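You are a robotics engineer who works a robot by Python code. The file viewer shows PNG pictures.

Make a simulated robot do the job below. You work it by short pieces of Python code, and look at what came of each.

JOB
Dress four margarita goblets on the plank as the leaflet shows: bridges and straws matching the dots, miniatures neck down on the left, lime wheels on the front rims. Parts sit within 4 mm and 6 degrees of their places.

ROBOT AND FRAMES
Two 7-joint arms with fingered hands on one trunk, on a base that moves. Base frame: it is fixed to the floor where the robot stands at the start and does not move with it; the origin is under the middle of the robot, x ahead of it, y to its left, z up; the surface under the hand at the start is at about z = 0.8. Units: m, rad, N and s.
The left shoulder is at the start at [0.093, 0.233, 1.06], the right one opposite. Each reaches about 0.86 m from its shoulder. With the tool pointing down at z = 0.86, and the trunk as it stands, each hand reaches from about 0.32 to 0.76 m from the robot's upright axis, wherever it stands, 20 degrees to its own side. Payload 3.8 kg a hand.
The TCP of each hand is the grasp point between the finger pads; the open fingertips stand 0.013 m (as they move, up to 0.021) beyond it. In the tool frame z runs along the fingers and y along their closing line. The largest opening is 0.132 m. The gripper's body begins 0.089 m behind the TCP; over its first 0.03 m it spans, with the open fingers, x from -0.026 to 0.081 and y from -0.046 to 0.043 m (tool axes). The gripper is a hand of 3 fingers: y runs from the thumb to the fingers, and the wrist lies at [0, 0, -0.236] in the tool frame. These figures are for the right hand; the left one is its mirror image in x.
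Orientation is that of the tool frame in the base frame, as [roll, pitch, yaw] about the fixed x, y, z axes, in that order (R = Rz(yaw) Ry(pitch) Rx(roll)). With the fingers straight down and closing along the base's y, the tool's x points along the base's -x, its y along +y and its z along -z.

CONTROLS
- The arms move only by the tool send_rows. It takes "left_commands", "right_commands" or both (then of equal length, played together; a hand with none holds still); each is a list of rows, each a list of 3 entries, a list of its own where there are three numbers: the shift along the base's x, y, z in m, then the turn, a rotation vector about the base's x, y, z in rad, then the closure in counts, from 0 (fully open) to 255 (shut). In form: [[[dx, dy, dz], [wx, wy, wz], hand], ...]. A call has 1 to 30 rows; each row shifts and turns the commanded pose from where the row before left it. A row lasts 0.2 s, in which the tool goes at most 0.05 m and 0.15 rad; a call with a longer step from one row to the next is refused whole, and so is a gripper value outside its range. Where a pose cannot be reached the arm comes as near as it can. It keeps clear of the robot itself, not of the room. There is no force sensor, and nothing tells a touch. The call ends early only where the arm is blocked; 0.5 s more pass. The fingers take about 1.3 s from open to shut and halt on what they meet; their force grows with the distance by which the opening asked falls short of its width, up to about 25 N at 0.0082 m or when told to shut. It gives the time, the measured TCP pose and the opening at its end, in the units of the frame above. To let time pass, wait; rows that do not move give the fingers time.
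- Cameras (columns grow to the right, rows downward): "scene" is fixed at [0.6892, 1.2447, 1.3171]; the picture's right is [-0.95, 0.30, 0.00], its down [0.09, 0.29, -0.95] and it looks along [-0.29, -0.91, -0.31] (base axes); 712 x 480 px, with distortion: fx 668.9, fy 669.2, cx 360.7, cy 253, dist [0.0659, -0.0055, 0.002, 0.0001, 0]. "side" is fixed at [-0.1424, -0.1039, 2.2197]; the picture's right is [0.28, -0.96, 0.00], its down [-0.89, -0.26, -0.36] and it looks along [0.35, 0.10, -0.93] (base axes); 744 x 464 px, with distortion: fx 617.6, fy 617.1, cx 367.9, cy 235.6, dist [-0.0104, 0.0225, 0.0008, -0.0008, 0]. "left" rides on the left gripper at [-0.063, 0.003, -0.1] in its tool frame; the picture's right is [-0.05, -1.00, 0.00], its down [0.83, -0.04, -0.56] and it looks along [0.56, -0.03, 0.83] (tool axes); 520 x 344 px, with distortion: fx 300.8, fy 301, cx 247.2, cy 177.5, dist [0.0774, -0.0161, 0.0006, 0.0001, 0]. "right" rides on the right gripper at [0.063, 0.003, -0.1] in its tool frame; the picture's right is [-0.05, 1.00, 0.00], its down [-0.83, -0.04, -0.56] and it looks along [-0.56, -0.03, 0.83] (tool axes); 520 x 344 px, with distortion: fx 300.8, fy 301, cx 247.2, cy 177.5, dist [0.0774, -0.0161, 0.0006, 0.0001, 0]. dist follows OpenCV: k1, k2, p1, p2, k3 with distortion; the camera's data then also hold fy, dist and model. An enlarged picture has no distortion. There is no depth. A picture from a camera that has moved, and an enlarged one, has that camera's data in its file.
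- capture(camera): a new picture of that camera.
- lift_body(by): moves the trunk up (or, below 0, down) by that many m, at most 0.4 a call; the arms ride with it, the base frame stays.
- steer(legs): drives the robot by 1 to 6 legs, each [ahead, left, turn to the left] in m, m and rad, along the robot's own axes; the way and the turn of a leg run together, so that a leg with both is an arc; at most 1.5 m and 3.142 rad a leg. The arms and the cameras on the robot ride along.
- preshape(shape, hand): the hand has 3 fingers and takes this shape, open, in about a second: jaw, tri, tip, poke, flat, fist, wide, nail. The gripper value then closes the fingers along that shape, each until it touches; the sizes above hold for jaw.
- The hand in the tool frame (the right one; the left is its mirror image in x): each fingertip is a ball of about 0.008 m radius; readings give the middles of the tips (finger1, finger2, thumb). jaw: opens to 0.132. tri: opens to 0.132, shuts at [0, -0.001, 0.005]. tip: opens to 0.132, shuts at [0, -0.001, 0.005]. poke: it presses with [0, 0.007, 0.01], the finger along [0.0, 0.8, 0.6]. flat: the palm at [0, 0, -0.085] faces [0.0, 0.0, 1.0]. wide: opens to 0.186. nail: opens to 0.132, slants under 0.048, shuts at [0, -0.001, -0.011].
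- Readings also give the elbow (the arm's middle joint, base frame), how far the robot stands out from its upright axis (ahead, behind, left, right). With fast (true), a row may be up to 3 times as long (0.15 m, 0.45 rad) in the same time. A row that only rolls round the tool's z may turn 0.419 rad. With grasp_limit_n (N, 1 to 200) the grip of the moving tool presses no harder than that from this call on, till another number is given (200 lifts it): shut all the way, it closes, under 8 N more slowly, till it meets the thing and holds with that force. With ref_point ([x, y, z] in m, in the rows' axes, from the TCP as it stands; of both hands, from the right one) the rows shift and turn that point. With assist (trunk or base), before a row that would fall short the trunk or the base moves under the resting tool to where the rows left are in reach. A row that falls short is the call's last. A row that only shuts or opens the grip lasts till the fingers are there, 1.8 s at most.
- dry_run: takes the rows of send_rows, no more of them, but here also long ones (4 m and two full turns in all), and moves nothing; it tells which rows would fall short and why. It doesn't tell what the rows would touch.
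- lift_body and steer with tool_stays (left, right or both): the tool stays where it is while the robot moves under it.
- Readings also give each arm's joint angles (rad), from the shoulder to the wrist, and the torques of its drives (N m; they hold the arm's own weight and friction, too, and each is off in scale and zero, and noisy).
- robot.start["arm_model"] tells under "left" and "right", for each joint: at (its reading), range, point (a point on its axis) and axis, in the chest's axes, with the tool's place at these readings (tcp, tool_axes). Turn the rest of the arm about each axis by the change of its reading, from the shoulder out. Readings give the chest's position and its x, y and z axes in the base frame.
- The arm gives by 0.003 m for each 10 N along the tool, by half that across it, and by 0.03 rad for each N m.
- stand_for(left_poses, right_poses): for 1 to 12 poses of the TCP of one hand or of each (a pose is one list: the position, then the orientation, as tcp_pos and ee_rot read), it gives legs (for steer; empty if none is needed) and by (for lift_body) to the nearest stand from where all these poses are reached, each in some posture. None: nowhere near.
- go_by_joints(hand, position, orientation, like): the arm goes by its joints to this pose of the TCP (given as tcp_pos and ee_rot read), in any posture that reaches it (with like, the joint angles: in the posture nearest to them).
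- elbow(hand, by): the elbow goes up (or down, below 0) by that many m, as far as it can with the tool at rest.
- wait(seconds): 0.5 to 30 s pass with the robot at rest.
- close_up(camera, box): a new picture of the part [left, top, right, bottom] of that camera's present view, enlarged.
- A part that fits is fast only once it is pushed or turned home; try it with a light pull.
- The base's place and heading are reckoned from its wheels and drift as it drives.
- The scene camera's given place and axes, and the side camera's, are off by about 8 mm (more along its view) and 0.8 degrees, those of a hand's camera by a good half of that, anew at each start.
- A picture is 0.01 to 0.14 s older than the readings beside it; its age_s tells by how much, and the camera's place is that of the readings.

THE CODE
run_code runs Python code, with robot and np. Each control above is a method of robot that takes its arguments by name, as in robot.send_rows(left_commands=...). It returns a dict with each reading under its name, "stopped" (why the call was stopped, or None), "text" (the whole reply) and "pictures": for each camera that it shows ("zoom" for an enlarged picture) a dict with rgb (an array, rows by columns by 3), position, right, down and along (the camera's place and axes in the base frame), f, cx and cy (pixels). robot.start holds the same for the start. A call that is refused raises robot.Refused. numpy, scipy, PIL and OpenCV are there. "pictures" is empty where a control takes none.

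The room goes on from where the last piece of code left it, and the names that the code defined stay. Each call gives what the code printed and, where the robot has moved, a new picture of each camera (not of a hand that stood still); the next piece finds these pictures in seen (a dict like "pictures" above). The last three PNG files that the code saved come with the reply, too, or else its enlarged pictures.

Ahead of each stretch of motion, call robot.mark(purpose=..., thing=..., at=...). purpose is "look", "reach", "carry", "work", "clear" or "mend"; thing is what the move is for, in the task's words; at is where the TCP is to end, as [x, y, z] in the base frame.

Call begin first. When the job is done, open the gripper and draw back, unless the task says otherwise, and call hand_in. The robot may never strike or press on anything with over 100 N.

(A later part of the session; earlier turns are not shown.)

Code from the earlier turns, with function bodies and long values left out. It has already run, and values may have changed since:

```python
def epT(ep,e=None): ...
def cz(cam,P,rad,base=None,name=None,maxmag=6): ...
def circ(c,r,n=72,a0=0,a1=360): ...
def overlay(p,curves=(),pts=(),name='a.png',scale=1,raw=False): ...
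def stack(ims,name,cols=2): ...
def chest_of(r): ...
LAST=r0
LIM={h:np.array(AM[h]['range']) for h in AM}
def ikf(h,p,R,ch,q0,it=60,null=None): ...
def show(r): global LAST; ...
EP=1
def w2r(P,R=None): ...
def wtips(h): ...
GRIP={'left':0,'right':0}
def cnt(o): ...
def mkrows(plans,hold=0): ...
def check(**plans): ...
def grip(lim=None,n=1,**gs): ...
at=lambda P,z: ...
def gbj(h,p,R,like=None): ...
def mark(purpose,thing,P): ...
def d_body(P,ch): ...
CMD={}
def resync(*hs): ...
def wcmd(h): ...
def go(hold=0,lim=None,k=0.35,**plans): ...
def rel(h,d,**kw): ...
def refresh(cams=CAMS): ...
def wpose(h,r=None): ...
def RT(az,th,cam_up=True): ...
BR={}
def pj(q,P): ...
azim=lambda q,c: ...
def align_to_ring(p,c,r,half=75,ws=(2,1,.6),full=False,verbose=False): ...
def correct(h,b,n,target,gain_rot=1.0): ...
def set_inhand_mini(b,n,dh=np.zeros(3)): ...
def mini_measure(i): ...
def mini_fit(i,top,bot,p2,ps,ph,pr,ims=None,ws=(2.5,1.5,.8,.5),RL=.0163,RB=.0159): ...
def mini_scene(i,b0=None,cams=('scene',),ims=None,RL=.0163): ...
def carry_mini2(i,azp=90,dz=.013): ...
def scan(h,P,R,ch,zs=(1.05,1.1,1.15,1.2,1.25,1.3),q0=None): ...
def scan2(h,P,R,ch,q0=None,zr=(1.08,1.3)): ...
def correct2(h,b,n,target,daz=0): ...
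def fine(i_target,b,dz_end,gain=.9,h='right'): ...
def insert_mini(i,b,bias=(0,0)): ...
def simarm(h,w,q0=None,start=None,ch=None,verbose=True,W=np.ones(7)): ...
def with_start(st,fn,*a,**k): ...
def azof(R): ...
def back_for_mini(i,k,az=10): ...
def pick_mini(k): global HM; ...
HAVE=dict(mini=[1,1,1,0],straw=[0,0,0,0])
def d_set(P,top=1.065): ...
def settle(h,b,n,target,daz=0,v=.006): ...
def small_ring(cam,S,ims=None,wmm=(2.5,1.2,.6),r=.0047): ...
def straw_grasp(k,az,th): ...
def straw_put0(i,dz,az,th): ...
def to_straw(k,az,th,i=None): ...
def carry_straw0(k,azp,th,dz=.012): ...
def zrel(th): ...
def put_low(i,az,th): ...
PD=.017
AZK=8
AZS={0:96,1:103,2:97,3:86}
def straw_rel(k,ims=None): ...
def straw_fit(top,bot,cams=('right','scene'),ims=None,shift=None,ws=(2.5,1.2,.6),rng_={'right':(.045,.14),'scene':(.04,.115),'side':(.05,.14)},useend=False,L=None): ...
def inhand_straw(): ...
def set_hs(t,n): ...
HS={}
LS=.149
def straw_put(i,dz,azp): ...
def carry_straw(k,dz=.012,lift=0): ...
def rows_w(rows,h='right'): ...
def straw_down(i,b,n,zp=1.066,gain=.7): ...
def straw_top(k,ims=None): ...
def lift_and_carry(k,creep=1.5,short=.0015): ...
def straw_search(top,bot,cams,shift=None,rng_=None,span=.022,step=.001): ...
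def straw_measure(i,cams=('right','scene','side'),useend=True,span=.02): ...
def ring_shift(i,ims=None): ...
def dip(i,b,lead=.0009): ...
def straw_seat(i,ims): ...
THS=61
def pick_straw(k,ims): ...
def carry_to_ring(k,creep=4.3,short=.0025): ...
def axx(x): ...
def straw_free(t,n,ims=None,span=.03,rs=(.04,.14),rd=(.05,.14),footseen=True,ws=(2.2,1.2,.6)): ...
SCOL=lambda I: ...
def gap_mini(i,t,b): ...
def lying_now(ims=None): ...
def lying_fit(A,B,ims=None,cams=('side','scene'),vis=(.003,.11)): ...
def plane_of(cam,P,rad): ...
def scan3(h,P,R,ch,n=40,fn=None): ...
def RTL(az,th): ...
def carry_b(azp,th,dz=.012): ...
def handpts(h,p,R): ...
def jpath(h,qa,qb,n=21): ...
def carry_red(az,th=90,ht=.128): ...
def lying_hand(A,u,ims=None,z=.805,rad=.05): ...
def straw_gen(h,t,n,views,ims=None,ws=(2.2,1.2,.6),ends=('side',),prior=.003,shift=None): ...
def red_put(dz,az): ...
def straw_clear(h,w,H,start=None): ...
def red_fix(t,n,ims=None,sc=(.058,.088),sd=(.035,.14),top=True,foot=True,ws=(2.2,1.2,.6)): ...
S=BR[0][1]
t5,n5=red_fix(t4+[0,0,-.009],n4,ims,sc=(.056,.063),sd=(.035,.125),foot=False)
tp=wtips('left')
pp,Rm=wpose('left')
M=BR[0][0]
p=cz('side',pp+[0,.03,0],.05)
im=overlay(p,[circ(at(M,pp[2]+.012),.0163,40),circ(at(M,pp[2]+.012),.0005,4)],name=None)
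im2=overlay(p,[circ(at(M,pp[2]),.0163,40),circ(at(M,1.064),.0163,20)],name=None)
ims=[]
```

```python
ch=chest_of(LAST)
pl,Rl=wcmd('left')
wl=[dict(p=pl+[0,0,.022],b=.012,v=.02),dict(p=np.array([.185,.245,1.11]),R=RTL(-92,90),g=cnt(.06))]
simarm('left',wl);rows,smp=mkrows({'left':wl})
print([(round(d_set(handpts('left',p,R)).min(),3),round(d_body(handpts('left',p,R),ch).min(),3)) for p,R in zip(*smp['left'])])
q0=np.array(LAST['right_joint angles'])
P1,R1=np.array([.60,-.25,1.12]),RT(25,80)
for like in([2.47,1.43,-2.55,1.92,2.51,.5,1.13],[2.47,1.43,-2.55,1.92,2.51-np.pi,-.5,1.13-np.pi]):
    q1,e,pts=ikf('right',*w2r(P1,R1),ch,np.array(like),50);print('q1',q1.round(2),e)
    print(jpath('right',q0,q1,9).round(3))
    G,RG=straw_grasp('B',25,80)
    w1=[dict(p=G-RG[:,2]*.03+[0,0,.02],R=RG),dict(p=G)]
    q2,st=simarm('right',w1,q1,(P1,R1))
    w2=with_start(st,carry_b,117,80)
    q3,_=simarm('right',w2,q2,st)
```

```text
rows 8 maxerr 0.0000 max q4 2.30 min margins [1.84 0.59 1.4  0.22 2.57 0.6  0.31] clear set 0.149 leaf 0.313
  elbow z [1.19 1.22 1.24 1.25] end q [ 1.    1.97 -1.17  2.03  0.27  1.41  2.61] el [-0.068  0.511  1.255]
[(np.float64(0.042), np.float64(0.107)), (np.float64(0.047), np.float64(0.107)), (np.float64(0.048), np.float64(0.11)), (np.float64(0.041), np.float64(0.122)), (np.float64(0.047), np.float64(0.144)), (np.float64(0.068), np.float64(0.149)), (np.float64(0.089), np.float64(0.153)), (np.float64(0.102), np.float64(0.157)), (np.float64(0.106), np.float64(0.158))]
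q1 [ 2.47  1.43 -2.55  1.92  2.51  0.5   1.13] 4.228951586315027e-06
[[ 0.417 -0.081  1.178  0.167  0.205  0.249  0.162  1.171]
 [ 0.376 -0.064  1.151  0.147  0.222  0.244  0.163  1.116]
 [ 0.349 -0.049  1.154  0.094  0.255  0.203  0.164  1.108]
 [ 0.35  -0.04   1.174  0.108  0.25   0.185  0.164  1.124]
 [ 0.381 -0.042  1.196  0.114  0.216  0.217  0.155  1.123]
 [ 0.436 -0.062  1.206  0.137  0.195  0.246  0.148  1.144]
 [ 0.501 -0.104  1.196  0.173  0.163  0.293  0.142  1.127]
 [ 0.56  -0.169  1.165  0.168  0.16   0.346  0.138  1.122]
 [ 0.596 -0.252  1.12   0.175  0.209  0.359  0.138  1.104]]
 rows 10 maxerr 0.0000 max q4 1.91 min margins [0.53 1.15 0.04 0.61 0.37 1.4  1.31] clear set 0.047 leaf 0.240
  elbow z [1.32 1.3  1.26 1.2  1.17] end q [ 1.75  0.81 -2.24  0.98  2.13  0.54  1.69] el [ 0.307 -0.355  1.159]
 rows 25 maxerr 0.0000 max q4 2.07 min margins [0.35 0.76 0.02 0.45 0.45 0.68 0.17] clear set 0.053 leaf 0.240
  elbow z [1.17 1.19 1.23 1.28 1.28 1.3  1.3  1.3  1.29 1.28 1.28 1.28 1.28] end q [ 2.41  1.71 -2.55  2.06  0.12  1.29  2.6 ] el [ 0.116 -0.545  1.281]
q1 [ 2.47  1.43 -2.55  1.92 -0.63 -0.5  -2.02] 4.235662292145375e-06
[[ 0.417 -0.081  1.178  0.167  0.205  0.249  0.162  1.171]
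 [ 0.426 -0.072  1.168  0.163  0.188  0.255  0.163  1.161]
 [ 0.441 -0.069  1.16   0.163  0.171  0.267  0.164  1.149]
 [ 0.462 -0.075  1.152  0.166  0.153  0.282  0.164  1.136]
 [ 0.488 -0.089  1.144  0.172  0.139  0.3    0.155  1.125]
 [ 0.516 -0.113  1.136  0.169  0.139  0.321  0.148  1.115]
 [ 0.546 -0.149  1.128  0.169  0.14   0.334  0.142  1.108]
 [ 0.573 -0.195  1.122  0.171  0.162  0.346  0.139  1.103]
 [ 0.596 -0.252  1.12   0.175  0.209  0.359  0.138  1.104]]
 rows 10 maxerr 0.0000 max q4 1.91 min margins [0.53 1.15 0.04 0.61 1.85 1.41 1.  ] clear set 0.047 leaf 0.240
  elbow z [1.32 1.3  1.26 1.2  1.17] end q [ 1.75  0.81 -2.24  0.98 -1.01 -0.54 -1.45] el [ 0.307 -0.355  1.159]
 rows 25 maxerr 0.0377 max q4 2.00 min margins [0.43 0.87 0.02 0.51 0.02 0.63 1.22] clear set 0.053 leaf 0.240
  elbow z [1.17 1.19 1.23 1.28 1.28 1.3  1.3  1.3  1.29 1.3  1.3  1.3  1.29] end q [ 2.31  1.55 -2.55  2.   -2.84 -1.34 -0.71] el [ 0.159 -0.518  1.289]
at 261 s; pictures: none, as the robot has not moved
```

```python
for th in(78,82,86):
  for azk in(25,):
    G,RG=straw_grasp('B',azk,th)
    w1=[dict(p=[.62,-.22,1.07],R=RT(azk+8,th)),dict(p=G-RG[:,2]*.035+[0,0,.02],R=RG),dict(p=G)]
    print('== th',th);q2,st=simarm('right',w1)
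    for azp in(80,90,100,110):
        print(azp);w2=with_start(st,carry_b,azp,th)
        q3,_=simarm('right',w2,q2,st)
```

```text
== th 78
 rows 15 maxerr 0.0000 max q4 2.16 min margins [1.06 0.97 1.21 0.36 0.1  1.43 1.64] clear set -0.002 leaf 0.239
  elbow z [1.27 1.26 1.24 1.19 1.13 1.08 1.05 1.05] end q [ 1.23  0.84 -0.97  0.99 -2.76  0.06 -0.67] el [ 0.268 -0.403  1.049]
80
 rows 24 maxerr 0.0375 max q4 2.45 min margins [0.02 0.7  1.22 0.07 0.02 1.38 2.34] clear set 0.002 leaf 0.240
  elbow z [1.05 1.07 1.08 1.1  1.14 1.19 1.24 1.25 1.24 1.23 1.23 1.23] end q [-1.13  1.66  1.    2.43 -2.84 -0.61 -0.56] el [-0.024 -0.591  1.233]
90
 rows 24 maxerr 0.0000 max q4 2.40 min margins [1.38 0.33 1.14 0.11 0.02 1.07 2.34] clear set 0.002 leaf 0.240
  elbow z [1.05 1.07 1.08 1.1  1.15 1.21 1.26 1.27 1.29 1.3  1.3  1.29] end q [ 1.12  2.15 -1.27  2.4  -2.84 -0.88 -0.56] el [ 0.007 -0.565  1.29 ]
100
 rows 24 maxerr 0.0608 max q4 2.18 min margins [0.35 0.68 0.02 0.34 0.02 0.91 2.31] clear set 0.002 leaf 0.240
  elbow z [1.05 1.07 1.08 1.11 1.17 1.24 1.26 1.26 1.26 1.27 1.27 1.26] end q [ 2.3   1.79 -2.55  2.18 -2.84 -1.05 -0.69] el [ 0.1   -0.558  1.263]
110
 rows 25 maxerr 0.0504 max q4 2.06 min margins [0.38 0.79 0.02 0.45 0.02 0.74 2.31] clear set 0.002 leaf 0.240
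  elbow z [1.05 1.07 1.08 1.1  1.18 1.24 1.26 1.28 1.28 1.29 1.29 1.29 1.28] end q [ 2.32  1.64 -2.55  2.06 -2.84 -1.22 -0.69] el [ 0.137 -0.534  1.281]
== th 82
 rows 15 maxerr 0.0000 max q4 2.16 min margins [1.06 0.96 1.21 0.36 0.02 1.44 1.64] clear set -0.016 leaf 0.240
  elbow z [1.27 1.26 1.23 1.17 1.1  1.05 1.02 1.02] end q [ 1.16  0.78 -0.81  0.97 -2.84  0.01 -0.73] el [ 0.26  -0.395  1.024]
80
 rows 24 maxerr 0.0225 max q4 2.44 min margins [0.02 0.81 1.32 0.08 0.02 1.34 2.28] clear set -0.009 leaf 0.241
  elbow z [1.03 1.04 1.05 1.07 1.1  1.15 1.19 1.23 1.24 1.23 1.23 1.23] end q [-1.13  1.64  0.98  2.41 -2.84 -0.66 -0.57] el [-0.03  -0.592  1.232]
90
 rows 24 maxerr 0.0000 max q4 2.37 min margins [1.56 0.15 1.72 0.14 0.03 0.87 2.12] clear set -0.010 leaf 0.241
  elbow z [1.03 1.04 1.05 1.07 1.12 1.18 1.25 1.33 1.36 1.37 1.36 1.34] end q [ 0.41  2.23 -0.71  2.36 -2.54 -1.02 -0.88] el [ 0.039 -0.537  1.33 ]
100
 rows 24 maxerr 0.0000 max q4 2.27 min margins [1.65 0.47 1.35 0.24 0.02 0.91 2.28] clear set -0.010 leaf 0.241
  elbow z [1.03 1.04 1.05 1.07 1.14 1.21 1.24 1.26 1.27 1.29 1.29 1.28] end q [ 0.62  2.03 -0.75  2.25 -2.84 -1.06 -0.57] el [ 0.05  -0.566  1.275]
110
 rows 25 maxerr 0.0381 max q4 2.07 min margins [0.4  0.74 0.02 0.44 0.02 0.73 2.28] clear set -0.010 leaf 0.241
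  elbow z [1.03 1.04 1.05 1.07 1.14 1.21 1.23 1.26 1.28 1.28 1.28 1.28 1.28] end q [ 2.3   1.67 -2.55  2.07 -2.84 -1.24 -0.71] el [ 0.131 -0.54   1.276]
== th 86
 rows 15 maxerr 0.0000 max q4 2.16 min margins [1.07 0.96 1.22 0.35 0.02 1.44 1.64] clear set -0.038 leaf 0.241
  elbow z [1.27 1.25 1.22 1.14 1.07 1.02 1.   1.  ] end q [ 1.1   0.71 -0.68  0.93 -2.84 -0.06 -0.85] el [ 0.254 -0.385  1.004]
80
 rows 24 maxerr 0.0074 max q4 2.43 min margins [0.02 0.89 1.36 0.08 0.02 1.3  2.16] clear set -0.033 leaf 0.241
  elbow z [1.01 1.02 1.02 1.03 1.06 1.1  1.15 1.21 1.22 1.23 1.23 1.23] end q [-1.13  1.63  0.96  2.4  -2.83 -0.71 -0.6 ] el [-0.035 -0.593  1.23 ]
90
 rows 24 maxerr 0.0122 max q4 2.29 min margins [0.02 0.77 1.38 0.22 0.02 1.11 2.16] clear set -0.033 leaf 0.241
  elbow z [1.01 1.02 1.02 1.03 1.08 1.14 1.2  1.21 1.24 1.24 1.24 1.24] end q [-1.13  1.77  0.97  2.27 -2.84 -0.9  -0.59] el [ 0.009 -0.586  1.238]
100
 rows 24 maxerr 0.0000 max q4 2.26 min margins [1.84 0.48 1.55 0.25 0.02 0.88 2.16] clear set -0.033 leaf 0.241
  elbow z [1.01 1.02 1.02 1.03 1.1  1.18 1.23 1.26 1.28 1.29 1.28 1.26] end q [ 0.84  1.98 -1.01  2.25 -2.84 -1.08 -0.6 ] el [ 0.053 -0.572  1.258]
110
 rows 25 maxerr 0.0257 max q4 2.09 min margins [0.43 0.71 0.02 0.43 0.02 0.72 2.16] clear set -0.033 leaf 0.241
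  elbow z [1.01 1.02 1.02 1.03 1.11 1.19 1.22 1.23 1.27 1.27 1.28 1.27 1.27] end q [ 2.28  1.7  -2.55  2.08 -2.84 -1.26 -0.72] el [ 0.124 -0.545  1.272]
at 261 s; pictures: none, as the robot has not moved
```

```python
if check(left=wl):
    mark('clear','red straw',wl[-1]['p'])
    go(left=wl)
    mark('reach','blue straw',straw_grasp('B',25,80)[0])
    gbj('right',P1,R1,[2.47,1.43,-2.55,1.92,2.51,.5,1.13]);resync('right');refresh()
```

```text
8 rows: every row is in reach
stopped None t 263.5 base [-0.0842, -0.0393, 0.109] chest [-0.0757, -0.0385, 1.1532] 15.4
left [0.1826, 0.2448, 1.1109] [2.157, 1.568, 0.547] open 0.0585 q [0.963, 1.972, -1.133, 2.021, 0.272, 1.412, 2.606] el [-0.069, 0.5119, 1.2569]
right [0.4175, -0.0814, 1.1789] [-3.133, -1.044, 1.041] open 0.0182 q [1.913, 1.56, -1.264, 2.161, -1.349, 0.59, -1.365] el [0.1695, -0.5192, 1.2692]
  err left [-0.2  0.3  0.9] [ 0.08 -0.14 -0.05] n 8
stopped None t 269.2 base [-0.0842, -0.0393, 0.109] chest [-0.0757, -0.0385, 1.1535] 15.3
left [0.1826, 0.2445, 1.1109] [2.177, 1.568, 0.566] open 0.0596 q [1.068, 1.967, -1.236, 2.025, 0.262, 1.41, 2.611] el [-0.069, 0.5136, 1.2547]
right [0.5964, -0.2521, 1.1192] [3.13, -1.395, 0.446] open 0.0183 q [2.416, 1.459, -2.475, 1.923, 2.532, 0.478, 1.068] el [0.1712, -0.4965, 1.3141]
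at 269 s; pictures: scene, right, left, side
```

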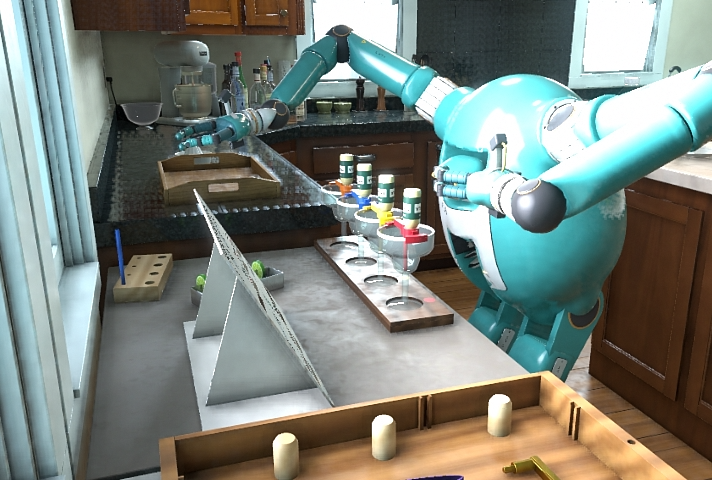

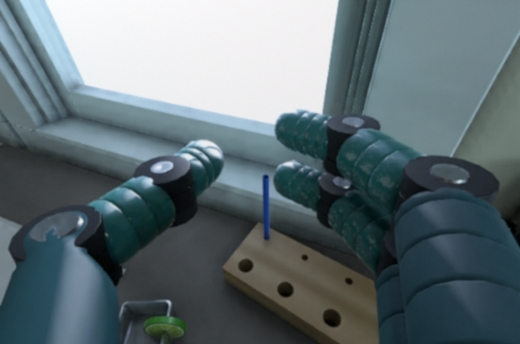

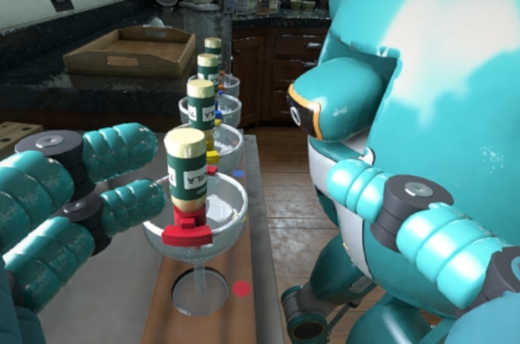

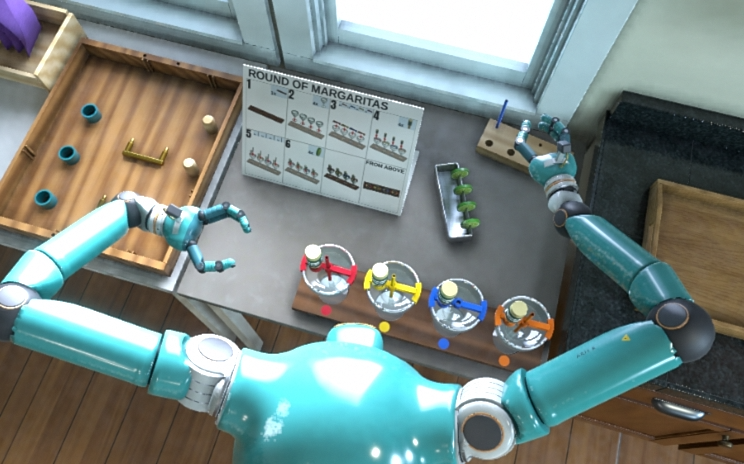

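```python
ch=chest_of(LAST)
G,RG=straw_grasp('B',25,80);z=RG[:,2]
w1=[dict(p=G-z*.075+[0,0,.03],R=RG,b=.04),dict(p=G-z*.035,v=.03)]
q2,st=simarm('right',w1+[dict(p=G)])
rows,smp=mkrows({'right':w1});print([round(handpts('right',p,R)[:,2].min(),3) for p,R in zip(*smp['right'])])
w2=with_start(st,carry_b,117,80);simarm('right',w2,q2,st)
if check(right=w1+[dict(p=G)]):
    go(right=w1);refresh();ims=[];straw_rel('B',ims);stack(ims,'a.png')
```

```text
rows 10 maxerr 0.0000 max q4 1.91 min margins [0.58 1.13 0.1  0.61 0.34 1.39 1.33] clear set 0.045 leaf 0.240
  elbow z [1.31 1.29 1.24 1.2  1.16] end q [ 1.73  0.83 -2.18  0.98  2.11  0.52  1.67] el [ 0.305 -0.36   1.156]
[np.float64(1.103), np.float64(1.096), np.float64(1.078), np.float64(1.05), np.float64(1.019), np.float64(0.987), np.float64(0.963), np.float64(0.944), np.float64(0.933), np.float64(0.929)]
 rows 25 maxerr 0.0000 max q4 2.07 min margins [0.35 0.76 0.02 0.45 0.44 0.68 0.17] clear set 0.051 leaf 0.240
  elbow z [1.16 1.18 1.23 1.27 1.27 1.29 1.3  1.3  1.29 1.28 1.28 1.28 1.28] end q [ 2.41  1.71 -2.55  2.06  0.12  1.29  2.6 ] el [ 0.117 -0.544  1.282]
10 rows: every row is in reach
stopped None t 271.4 base [-0.0842, -0.0393, 0.109] chest [-0.0757, -0.0385, 1.1533] 15.3
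left [0.1826, 0.2444, 1.111] [2.193, 1.569, 0.58] open 0.0596 q [1.068, 1.969, -1.234, 2.025, 0.262, 1.408, 2.611] el [-0.069, 0.5136, 1.2547]
right [0.7181, -0.2105, 0.9452] [-3.136, -1.396, 0.427] open 0.0183 q [1.723, 0.972, -2.084, 1.213, 2.192, 0.541, 1.442] el [0.2893, -0.399, 1.1713]
  err right [-0.2  0.5 -0. ] [ 0.04  0.04 -0.03] n 9
straw top B [ 0.7577 -0.1928  0.9553] 183.6 [-0.1 -0.8  0. ]
straw-mid fwd 35.0 right 1.0 up 10.5
at 271 s; pictures: scene, right, side, a.png
```

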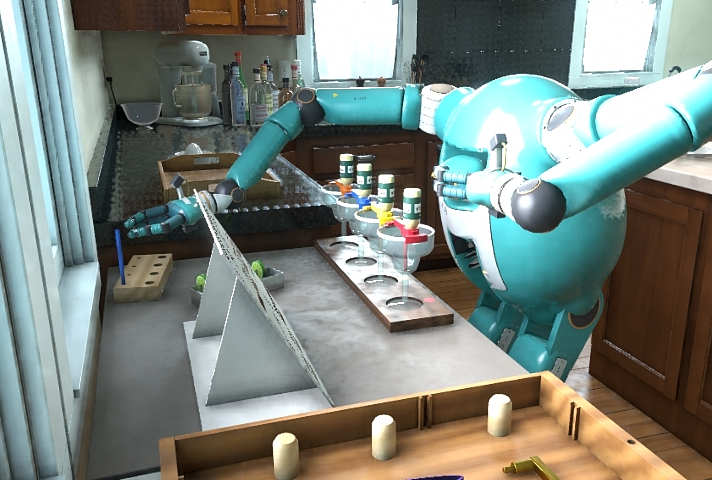

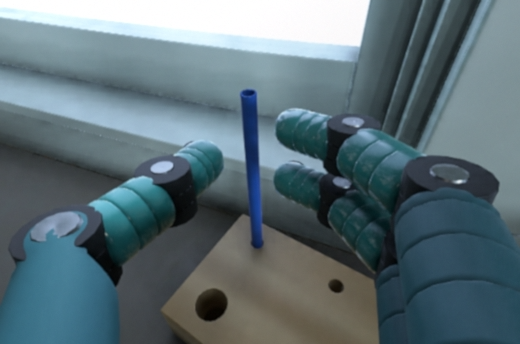

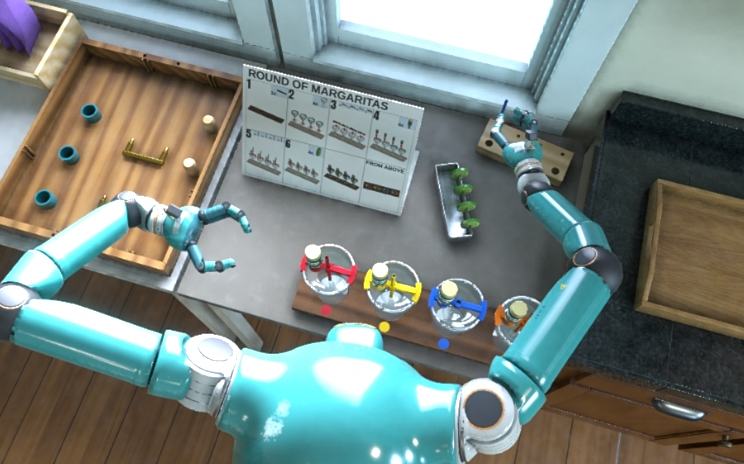

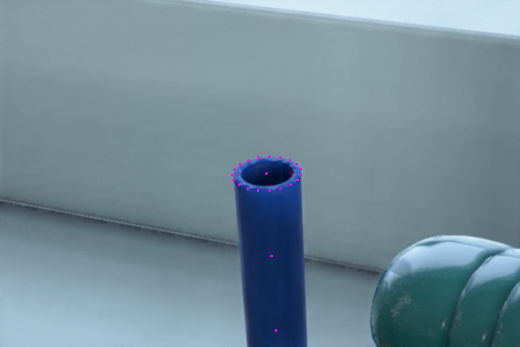

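```python
THS,AZK=80,25
c,mid=straw_rel('B');R=RT(AZK,THS)
w=[dict(p=c-[0,0,PD+.001]-.0047*R[:,2],R=R,v=.011)]
simarm('right',w)
go(right=w)
refresh();ims=[];c,mid=straw_rel('B',ims);d=c-mid
ims.append(cz('scene',c-[0,0,.05],.07,maxmag=8));ims.append(cz('side',c-[0,0,.03],.04,maxmag=8));stack(ims,'a.png')
```

```text
straw top B [ 0.7577 -0.1928  0.9553] 174.2 [-0.1 -0.8  0. ]
straw-mid fwd 35.0 right 1.0 up 10.5
 rows 4 maxerr 0.0000 max q4 1.16 min margins [1.25 1.26 0.49 0.95 0.7  1.49 1.39] clear set 0.039 leaf 0.240
  elbow z [1.16 1.15] end q [ 1.68  0.85 -2.05  0.98  2.06  0.47  1.61] el [ 0.301 -0.37   1.145]
stopped None t 272.7 base [-0.0842, -0.0393, 0.109] chest [-0.0757, -0.0386, 1.1531] 15.4
left [0.1837, 0.2439, 1.1111] [2.14, 1.57, 0.527] open 0.0596 q [1.07, 1.969, -1.234, 2.025, 0.262, 1.408, 2.611] el [-0.069, 0.5136, 1.2547]
right [0.7486, -0.1963, 0.9391] [-3.137, -1.397, 0.43] open 0.0183 q [1.686, 0.852, -2.065, 0.988, 2.075, 0.476, 1.609] el [0.3007, -0.3692, 1.1474]
  err right [-1.2  0.9  1. ] [ 0.06 -0.02  0.09] n 4
straw top B [ 0.7578 -0.1922  0.9553] 194.4 [ 0.  -0.2  0. ]
straw-mid fwd 0.8 right -0.2 up 17.3
at 273 s; pictures: scene, right, left, side, a.png
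```

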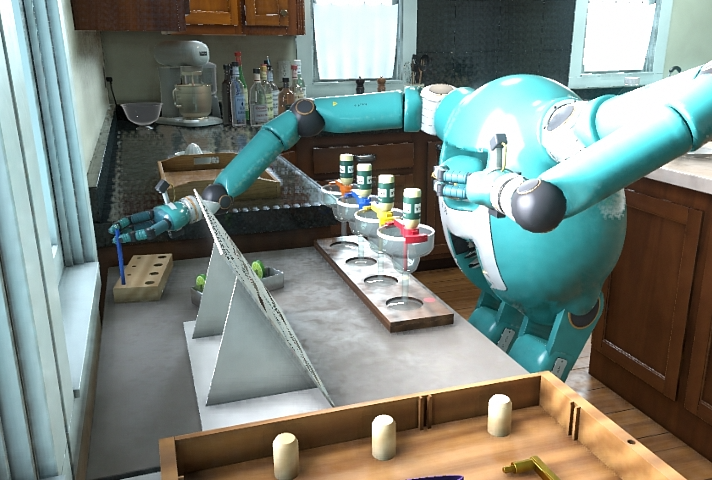

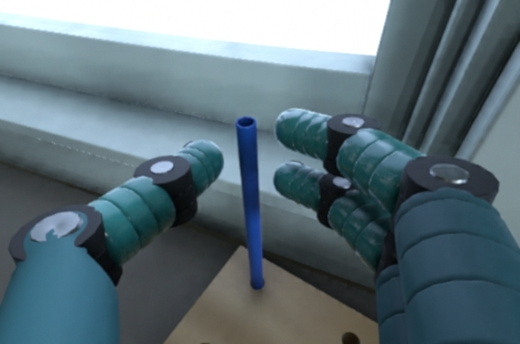

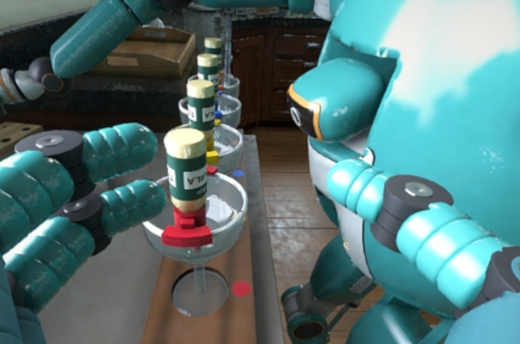

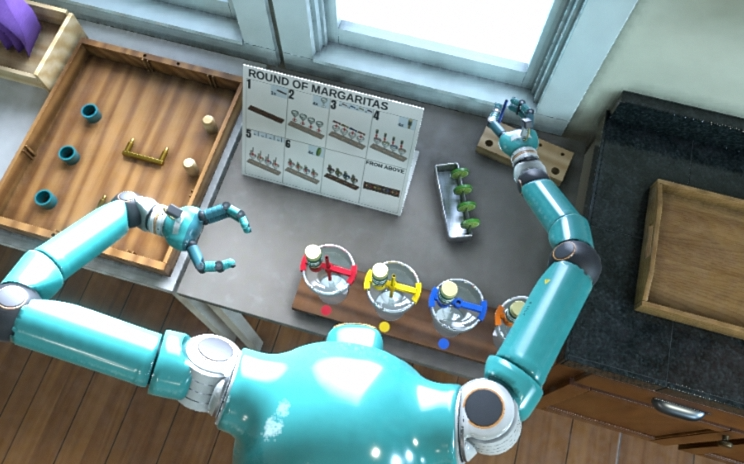

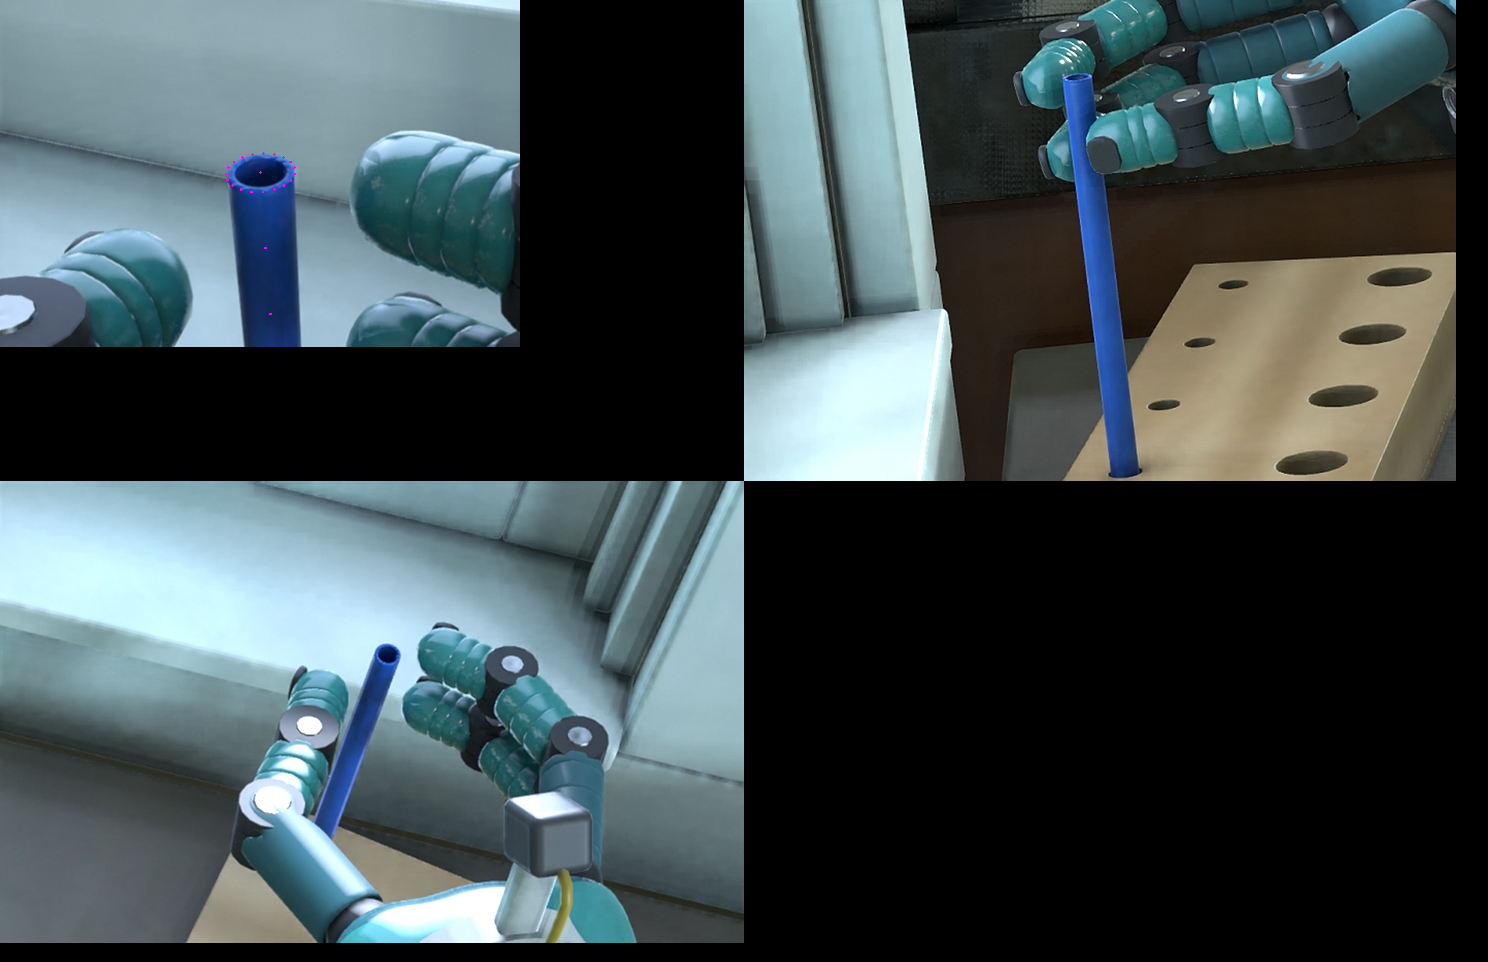

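```python
Rz_,_=epT(EP);dd=np.array([.0005,.0002,0])
r=robot.send_rows(right_commands=[[list(map(float,Rz_.T@dd)),[0,0,0],GRIP['right']],[[0,0,0],[0,0,0],249]],grasp_limit_n=4);GRIP['right']=249;show(r)
p,R=wcmd('right');CMD['right']=w2r(p+dd,R)
refresh();c,mid=straw_rel('B')
t,n=straw_fit(c,c-[0,0,LS],rng_={'right':(.06,.11),'scene':(.04,.115)},ws=(1.5,.8,.5));set_hs(t,n)
print(LAST['right_opening'],LAST['right_fingertips'])
mark('carry','blue straw to its bridge',straw_put0(2,-.035,117,80)[0])
go(k=0,right=[rel('right',[0,0,.036],v=.012)])
refresh();t,n=inhand_straw();rg={'right':(.06,.14),'scene':(.04,.14)};ims=[]
bot=straw_search(t,t-LS*n,('right','scene'),None,rg,span=.018)
t,n=straw_fit(t,bot,ims=ims,rng_=rg,ws=(2.2,1.2,.6));set_hs(t,n);print('top',t,LAST['right_opening'],LAST['right_fingertips'],'angle in hand',np.degrees(np.arctan2(HS['n'][0],-HS['n'][2])))
stack(ims,'a.png')
```

```text
stopped None t 273.8 base [-0.0842, -0.0393, 0.109] chest [-0.0756, -0.0384, 1.1531] 15.4
left [0.1838, 0.2441, 1.1109] [2.184, 1.569, 0.57] open 0.0596 q [1.068, 1.969, -1.234, 2.025, 0.262, 1.408, 2.611] el [-0.069, 0.5136, 1.2547]
right [0.749, -0.1979, 0.9381] [-3.137, -1.397, 0.428] open 0.0062 q [1.684, 0.85, -2.063, 0.981, 2.068, 0.473, 1.618] el [0.3022, -0.3735, 1.1458]
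straw top B [ 0.7567 -0.1936  0.9553] 176.0 [-1.1 -1.6  0. ]
straw-mid fwd -0.8 right 0.2 up 18.1
   res [(24, 0.08), (24, 0.2), (1, 0.43), (24, 0.06), (8, 0.22), (20, 0.06), (24, 0.12)]
HS [17.6  0.   0.8] [ 0.9854  0.0004 -0.1703] tilt [0.12 0.04]
0.0062 [[0.012, 0.0113, 0.005], [-0.012, 0.0105, 0.005], [-0.0009, -0.0109, 0.0043]]
stopped None t 275.2 base [-0.0842, -0.0393, 0.109] chest [-0.0756, -0.0384, 1.1531] 15.4
left [0.1839, 0.2441, 1.1109] [2.129, 1.569, 0.519] open 0.0596 q [1.068, 1.969, -1.234, 2.025, 0.262, 1.408, 2.611] el [-0.069, 0.5136, 1.2547]
right [0.7502, -0.197, 0.9759] [-3.136, -1.394, 0.425] open 0.005 q [1.751, 0.913, -2.047, 1.065, 2.117, 0.428, 1.55] el [0.297, -0.3803, 1.173]
  err right [ 0.3 -0.3  1.4] [-0.02  0.15 -0.17] n 4
   search [3. 0. 0.] 278
   res [(24, 0.03), (24, 0.12), (24, 0.01), (24, 0.01), (8, 0.13), (20, 0.2), (24, 0.09)]
HS [16.8 -0.1  2.8] [ 0.984  -0.0069 -0.1782] tilt [-0.38  0.21]
top [ 0.7589 -0.1926  0.9917] 0.005 [[0.012, 0.0113, 0.005], [-0.012, 0.0105, 0.005], [-0.0009, -0.0109, 0.0043]] angle in hand 79.73509800808948
at 275 s; pictures: scene, right, side, a.png
```

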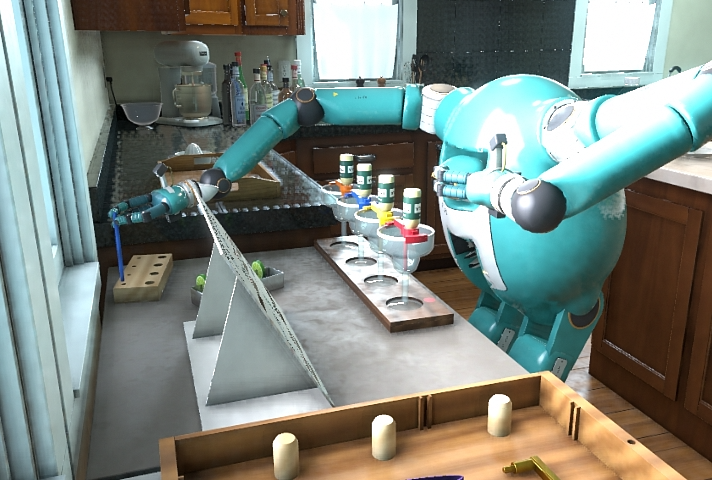

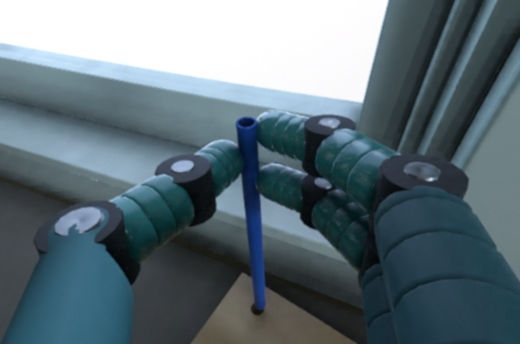

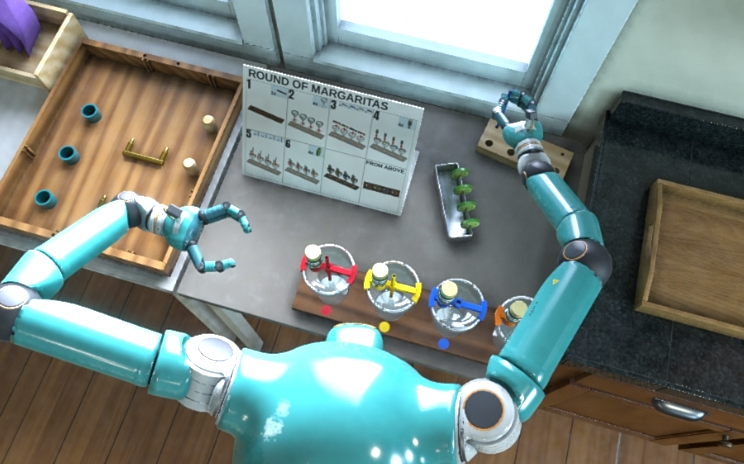

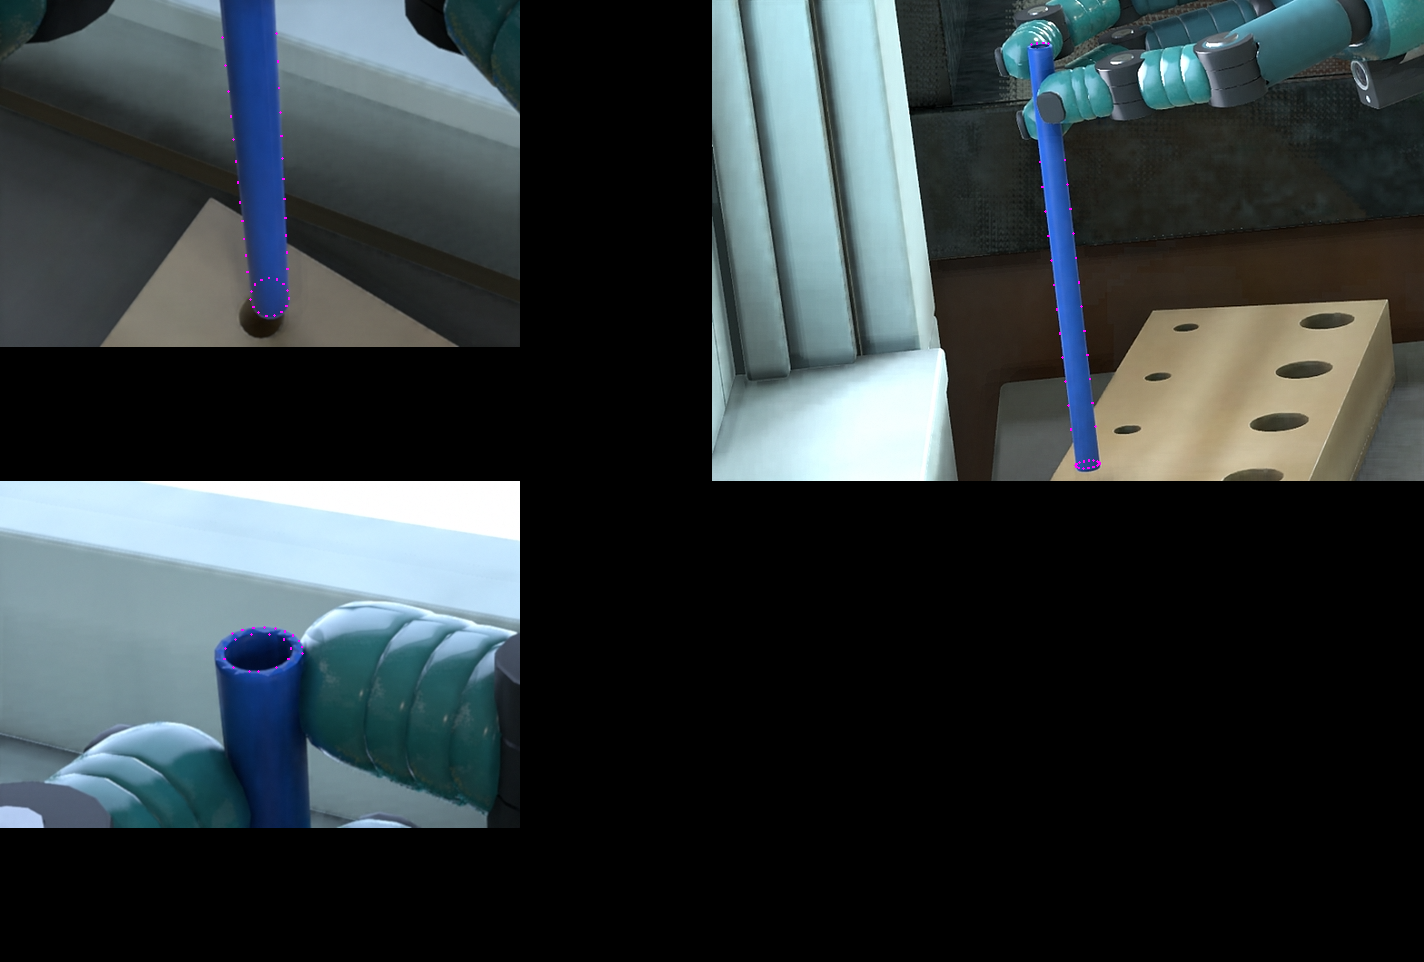

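```python
T,R=straw_put(2,.014,117);T=T+[0,-.0015,0];p0=wcmd('right')[0]
w=[dict(p=p0+[-.07,-.01,.075],b=.05),dict(p=[.43,-.21,T[2]+.012],R=RT(82,80),b=.08),dict(p=T+[.035,-.003,.008],R=R,b=.02),dict(p=T,v=.018)]
simarm('right',w+[dict(p=T-[0,0,.05])]);sc_=straw_clear('right',w,HS);print(sc_.min(0).round(3));print(sc_[-10:].round(3))
if check(right=w):
    go(right=w)
    b,n=straw_measure(2)
```

```text
rows 22 maxerr 0.0000 max q4 2.06 min margins [0.45 0.78 0.05 0.45 0.45 0.61 0.2 ] clear set 0.067 leaf 0.244
  elbow z [1.18 1.23 1.26 1.26 1.29 1.29 1.29 1.29 1.29 1.28 1.28] end q [ 2.4   1.73 -2.52  2.06  0.1   1.29  2.64] el [ 0.113 -0.547  1.279]
[0.041 0.185 0.012 0.17  0.065 0.144 0.145]
[[0.201 0.21  0.173 0.374 0.159 0.232 0.32 ]
 [0.208 0.226 0.141 0.343 0.145 0.25  0.302]
 [0.212 0.245 0.108 0.312 0.129 0.269 0.279]
 [0.214 0.264 0.076 0.282 0.112 0.289 0.252]
 [0.213 0.285 0.044 0.251 0.099 0.302 0.225]
 [0.212 0.307 0.021 0.222 0.086 0.313 0.201]
 [0.211 0.322 0.02  0.203 0.082 0.322 0.183]
 [0.208 0.333 0.017 0.188 0.075 0.331 0.167]
 [0.205 0.343 0.014 0.176 0.067 0.34  0.152]
 [0.203 0.347 0.012 0.17  0.065 0.344 0.145]]
20 rows: every row is in reach
stopped None t 279.6 base [-0.0842, -0.0393, 0.109] chest [-0.0755, -0.0384, 1.1528] 15.5
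left [0.1837, 0.244, 1.1109] [2.096, 1.57, 0.483] open 0.0596 q [1.07, 1.97, -1.234, 2.026, 0.264, 1.408, 2.611] el [-0.069, 0.5136, 1.2547]
right [0.2265, -0.1977, 1.1369] [-3.088, -1.393, 1.982] open 0.0055 q [2.29, 1.838, -2.199, 2.077, 0.068, 1.325, 2.868] el [0.0914, -0.5611, 1.266]
  err right [ 0.7  1.4 -0.4] [ 0.02  0.17 -0.22] n 20
   res [(24, 0.01), (16, 0.05), (16, 0.02)]
ring seen off by [1.1 0.7 0. ] r out 8.99
   search [2. 8. 0.] 338
   res [(24, 0.07), (24, 0.03), (24, 0.05), (24, 0.03), (8, 0.15), (24, 0.02), (24, 0.07), (20, 0.05), (24, 0.07)]
   sides only: foot-ring [ 0.46  7.17 13.95]
   res [(24, 0.02), (24, 0.03), (14, 0.09), (24, 0.07), (24, 0.0), (8, 0.22), (24, 0.0), (24, 0.06), (20, 0.04), (24, 0.03)]
foot-ring mm [ 0.55  7.09 13.86]
HS [17.2 -1.   2.7] [ 0.9736 -0.0469 -0.2232] tilt [-0.67 -3.41]
angle in hand 77.1
at 280 s; pictures: scene, right, side, a.png
```

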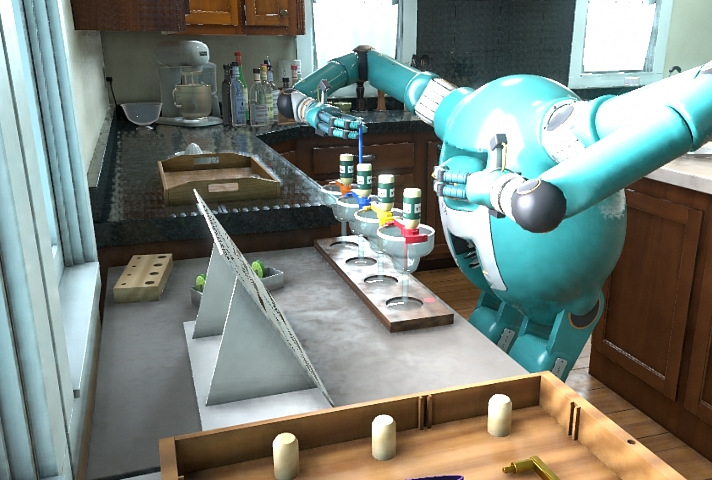

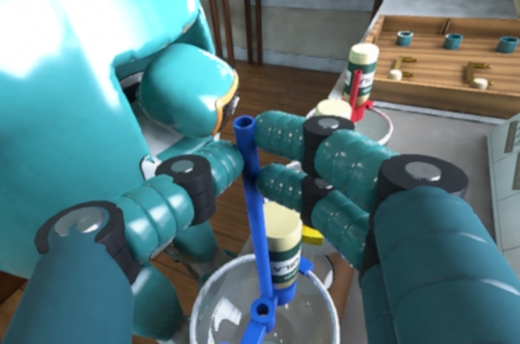

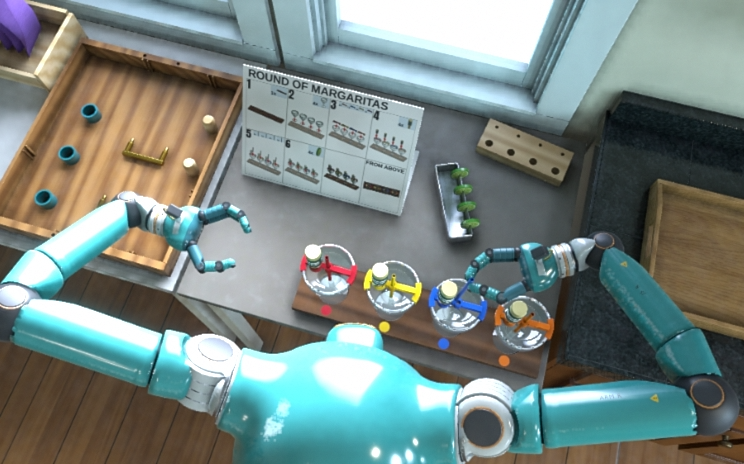

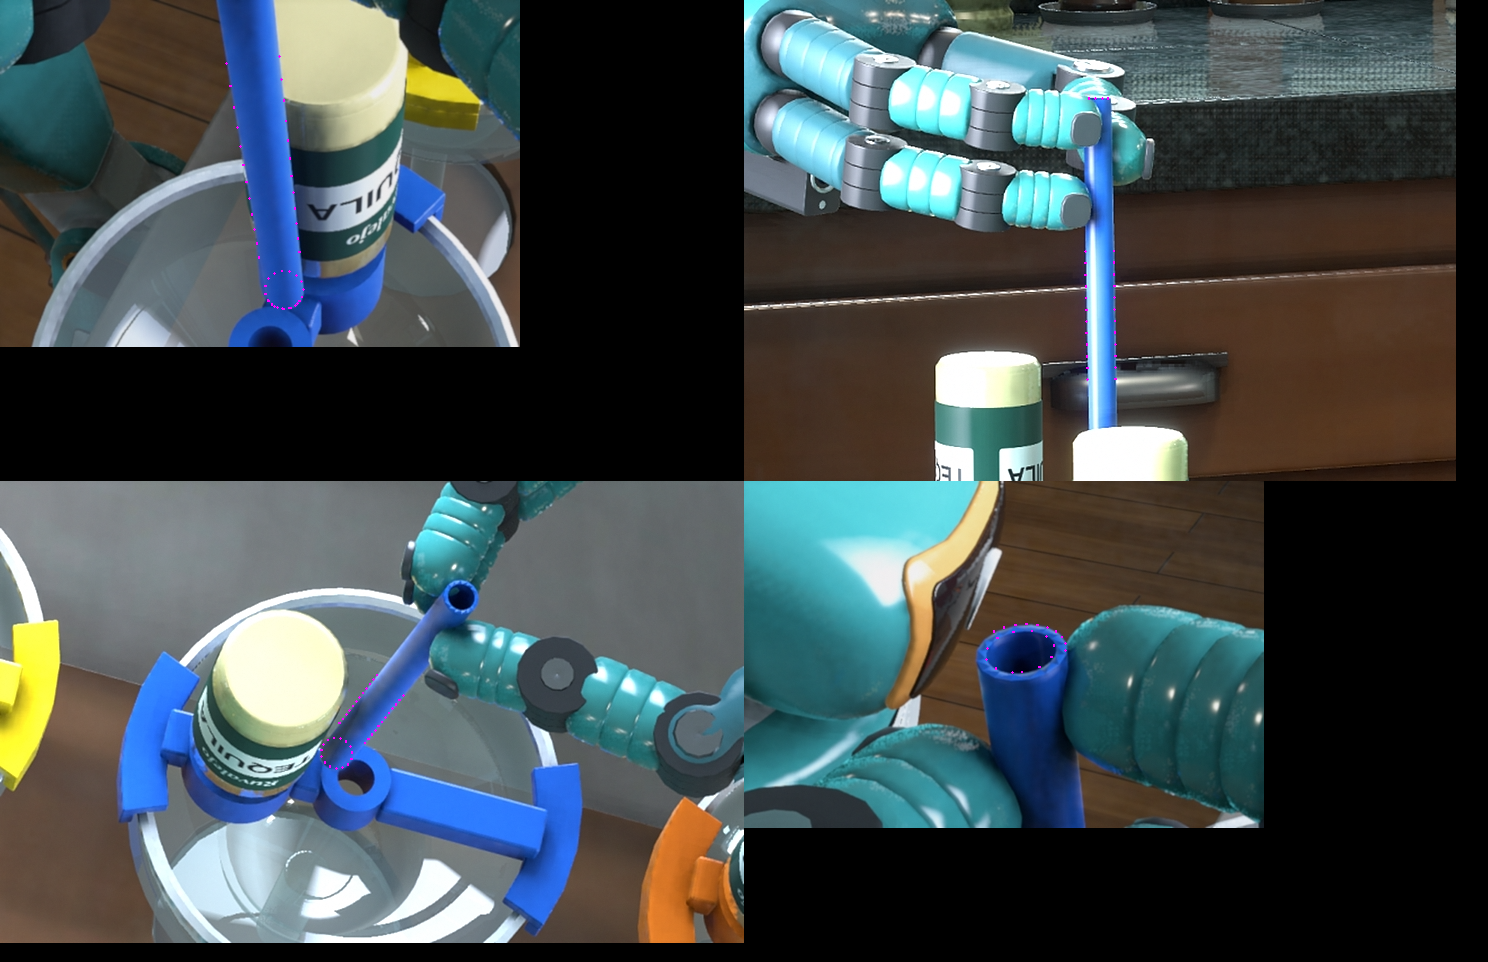

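```python
S=BR[2][1]
w=settle('right',b,n,S+[0,-.001,.004],daz=0,v=.007)
simarm('right',w+[dict(p=w[-1]['p']-[0,0,.045])])
if check(right=w+[dict(p=w[-1]['p']-[0,0,.045])]):
    go(right=w,k=0)
    b,n=straw_measure(2,span=.008)
```

```text
rows 7 maxerr 0.0000 max q4 2.07 min margins [0.66 0.73 0.31 0.44 2.81 0.68 0.07] clear set 0.110 leaf 0.436
  elbow z [1.27 1.27 1.27 1.26] end q [ 2.2   1.77 -2.25  2.07  0.02  1.27  2.77] el [ 0.109 -0.554  1.265]
7 rows: every row is in reach
stopped None t 280.6 base [-0.0842, -0.0393, 0.109] chest [-0.0753, -0.0384, 1.1528] 15.5
left [0.1839, 0.2441, 1.111] [2.171, 1.567, 0.558] open 0.0596 q [1.07, 1.97, -1.234, 2.026, 0.264, 1.408, 2.611] el [-0.0681, 0.513, 1.2525]
right [0.2266, -0.1989, 1.127] [-2.946, -1.341, 1.845] open 0.0055 q [2.292, 1.831, -2.194, 2.075, 0.026, 1.314, 2.92] el [0.0912, -0.5619, 1.2683]
  err right [-0.5 -0.1 -0.8] [ 0.07 -0.03 -0.03] n 3
   res [(22, 0.18), (14, 0.23), (12, 0.27)]
ring seen off by [0.4 0.7 0. ] r out 9.35
   search [1. 0. 0.] 375
   res [(24, 0.03), (24, 0.07), (24, 0.06), (24, 0.08), (8, 0.28), (24, 0.2), (24, 0.05), (20, 0.06), (24, 0.04)]
   sides only: foot-ring [-0.74 -0.01  4.61]
   res [(24, 0.02), (24, 0.07), (8, 0.31), (24, 0.04), (24, 0.06), (8, 0.43), (24, 0.13), (24, 0.06), (20, 0.03), (24, 0.02)]
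foot-ring mm [-0.64 -0.15  4.43]
HS [17.3 -0.9  2.3] [ 0.9698 -0.0466 -0.2394] tilt [ 0.26 -0.92]
angle in hand 76.1
at 281 s; pictures: scene, right, left, side, a.png
```

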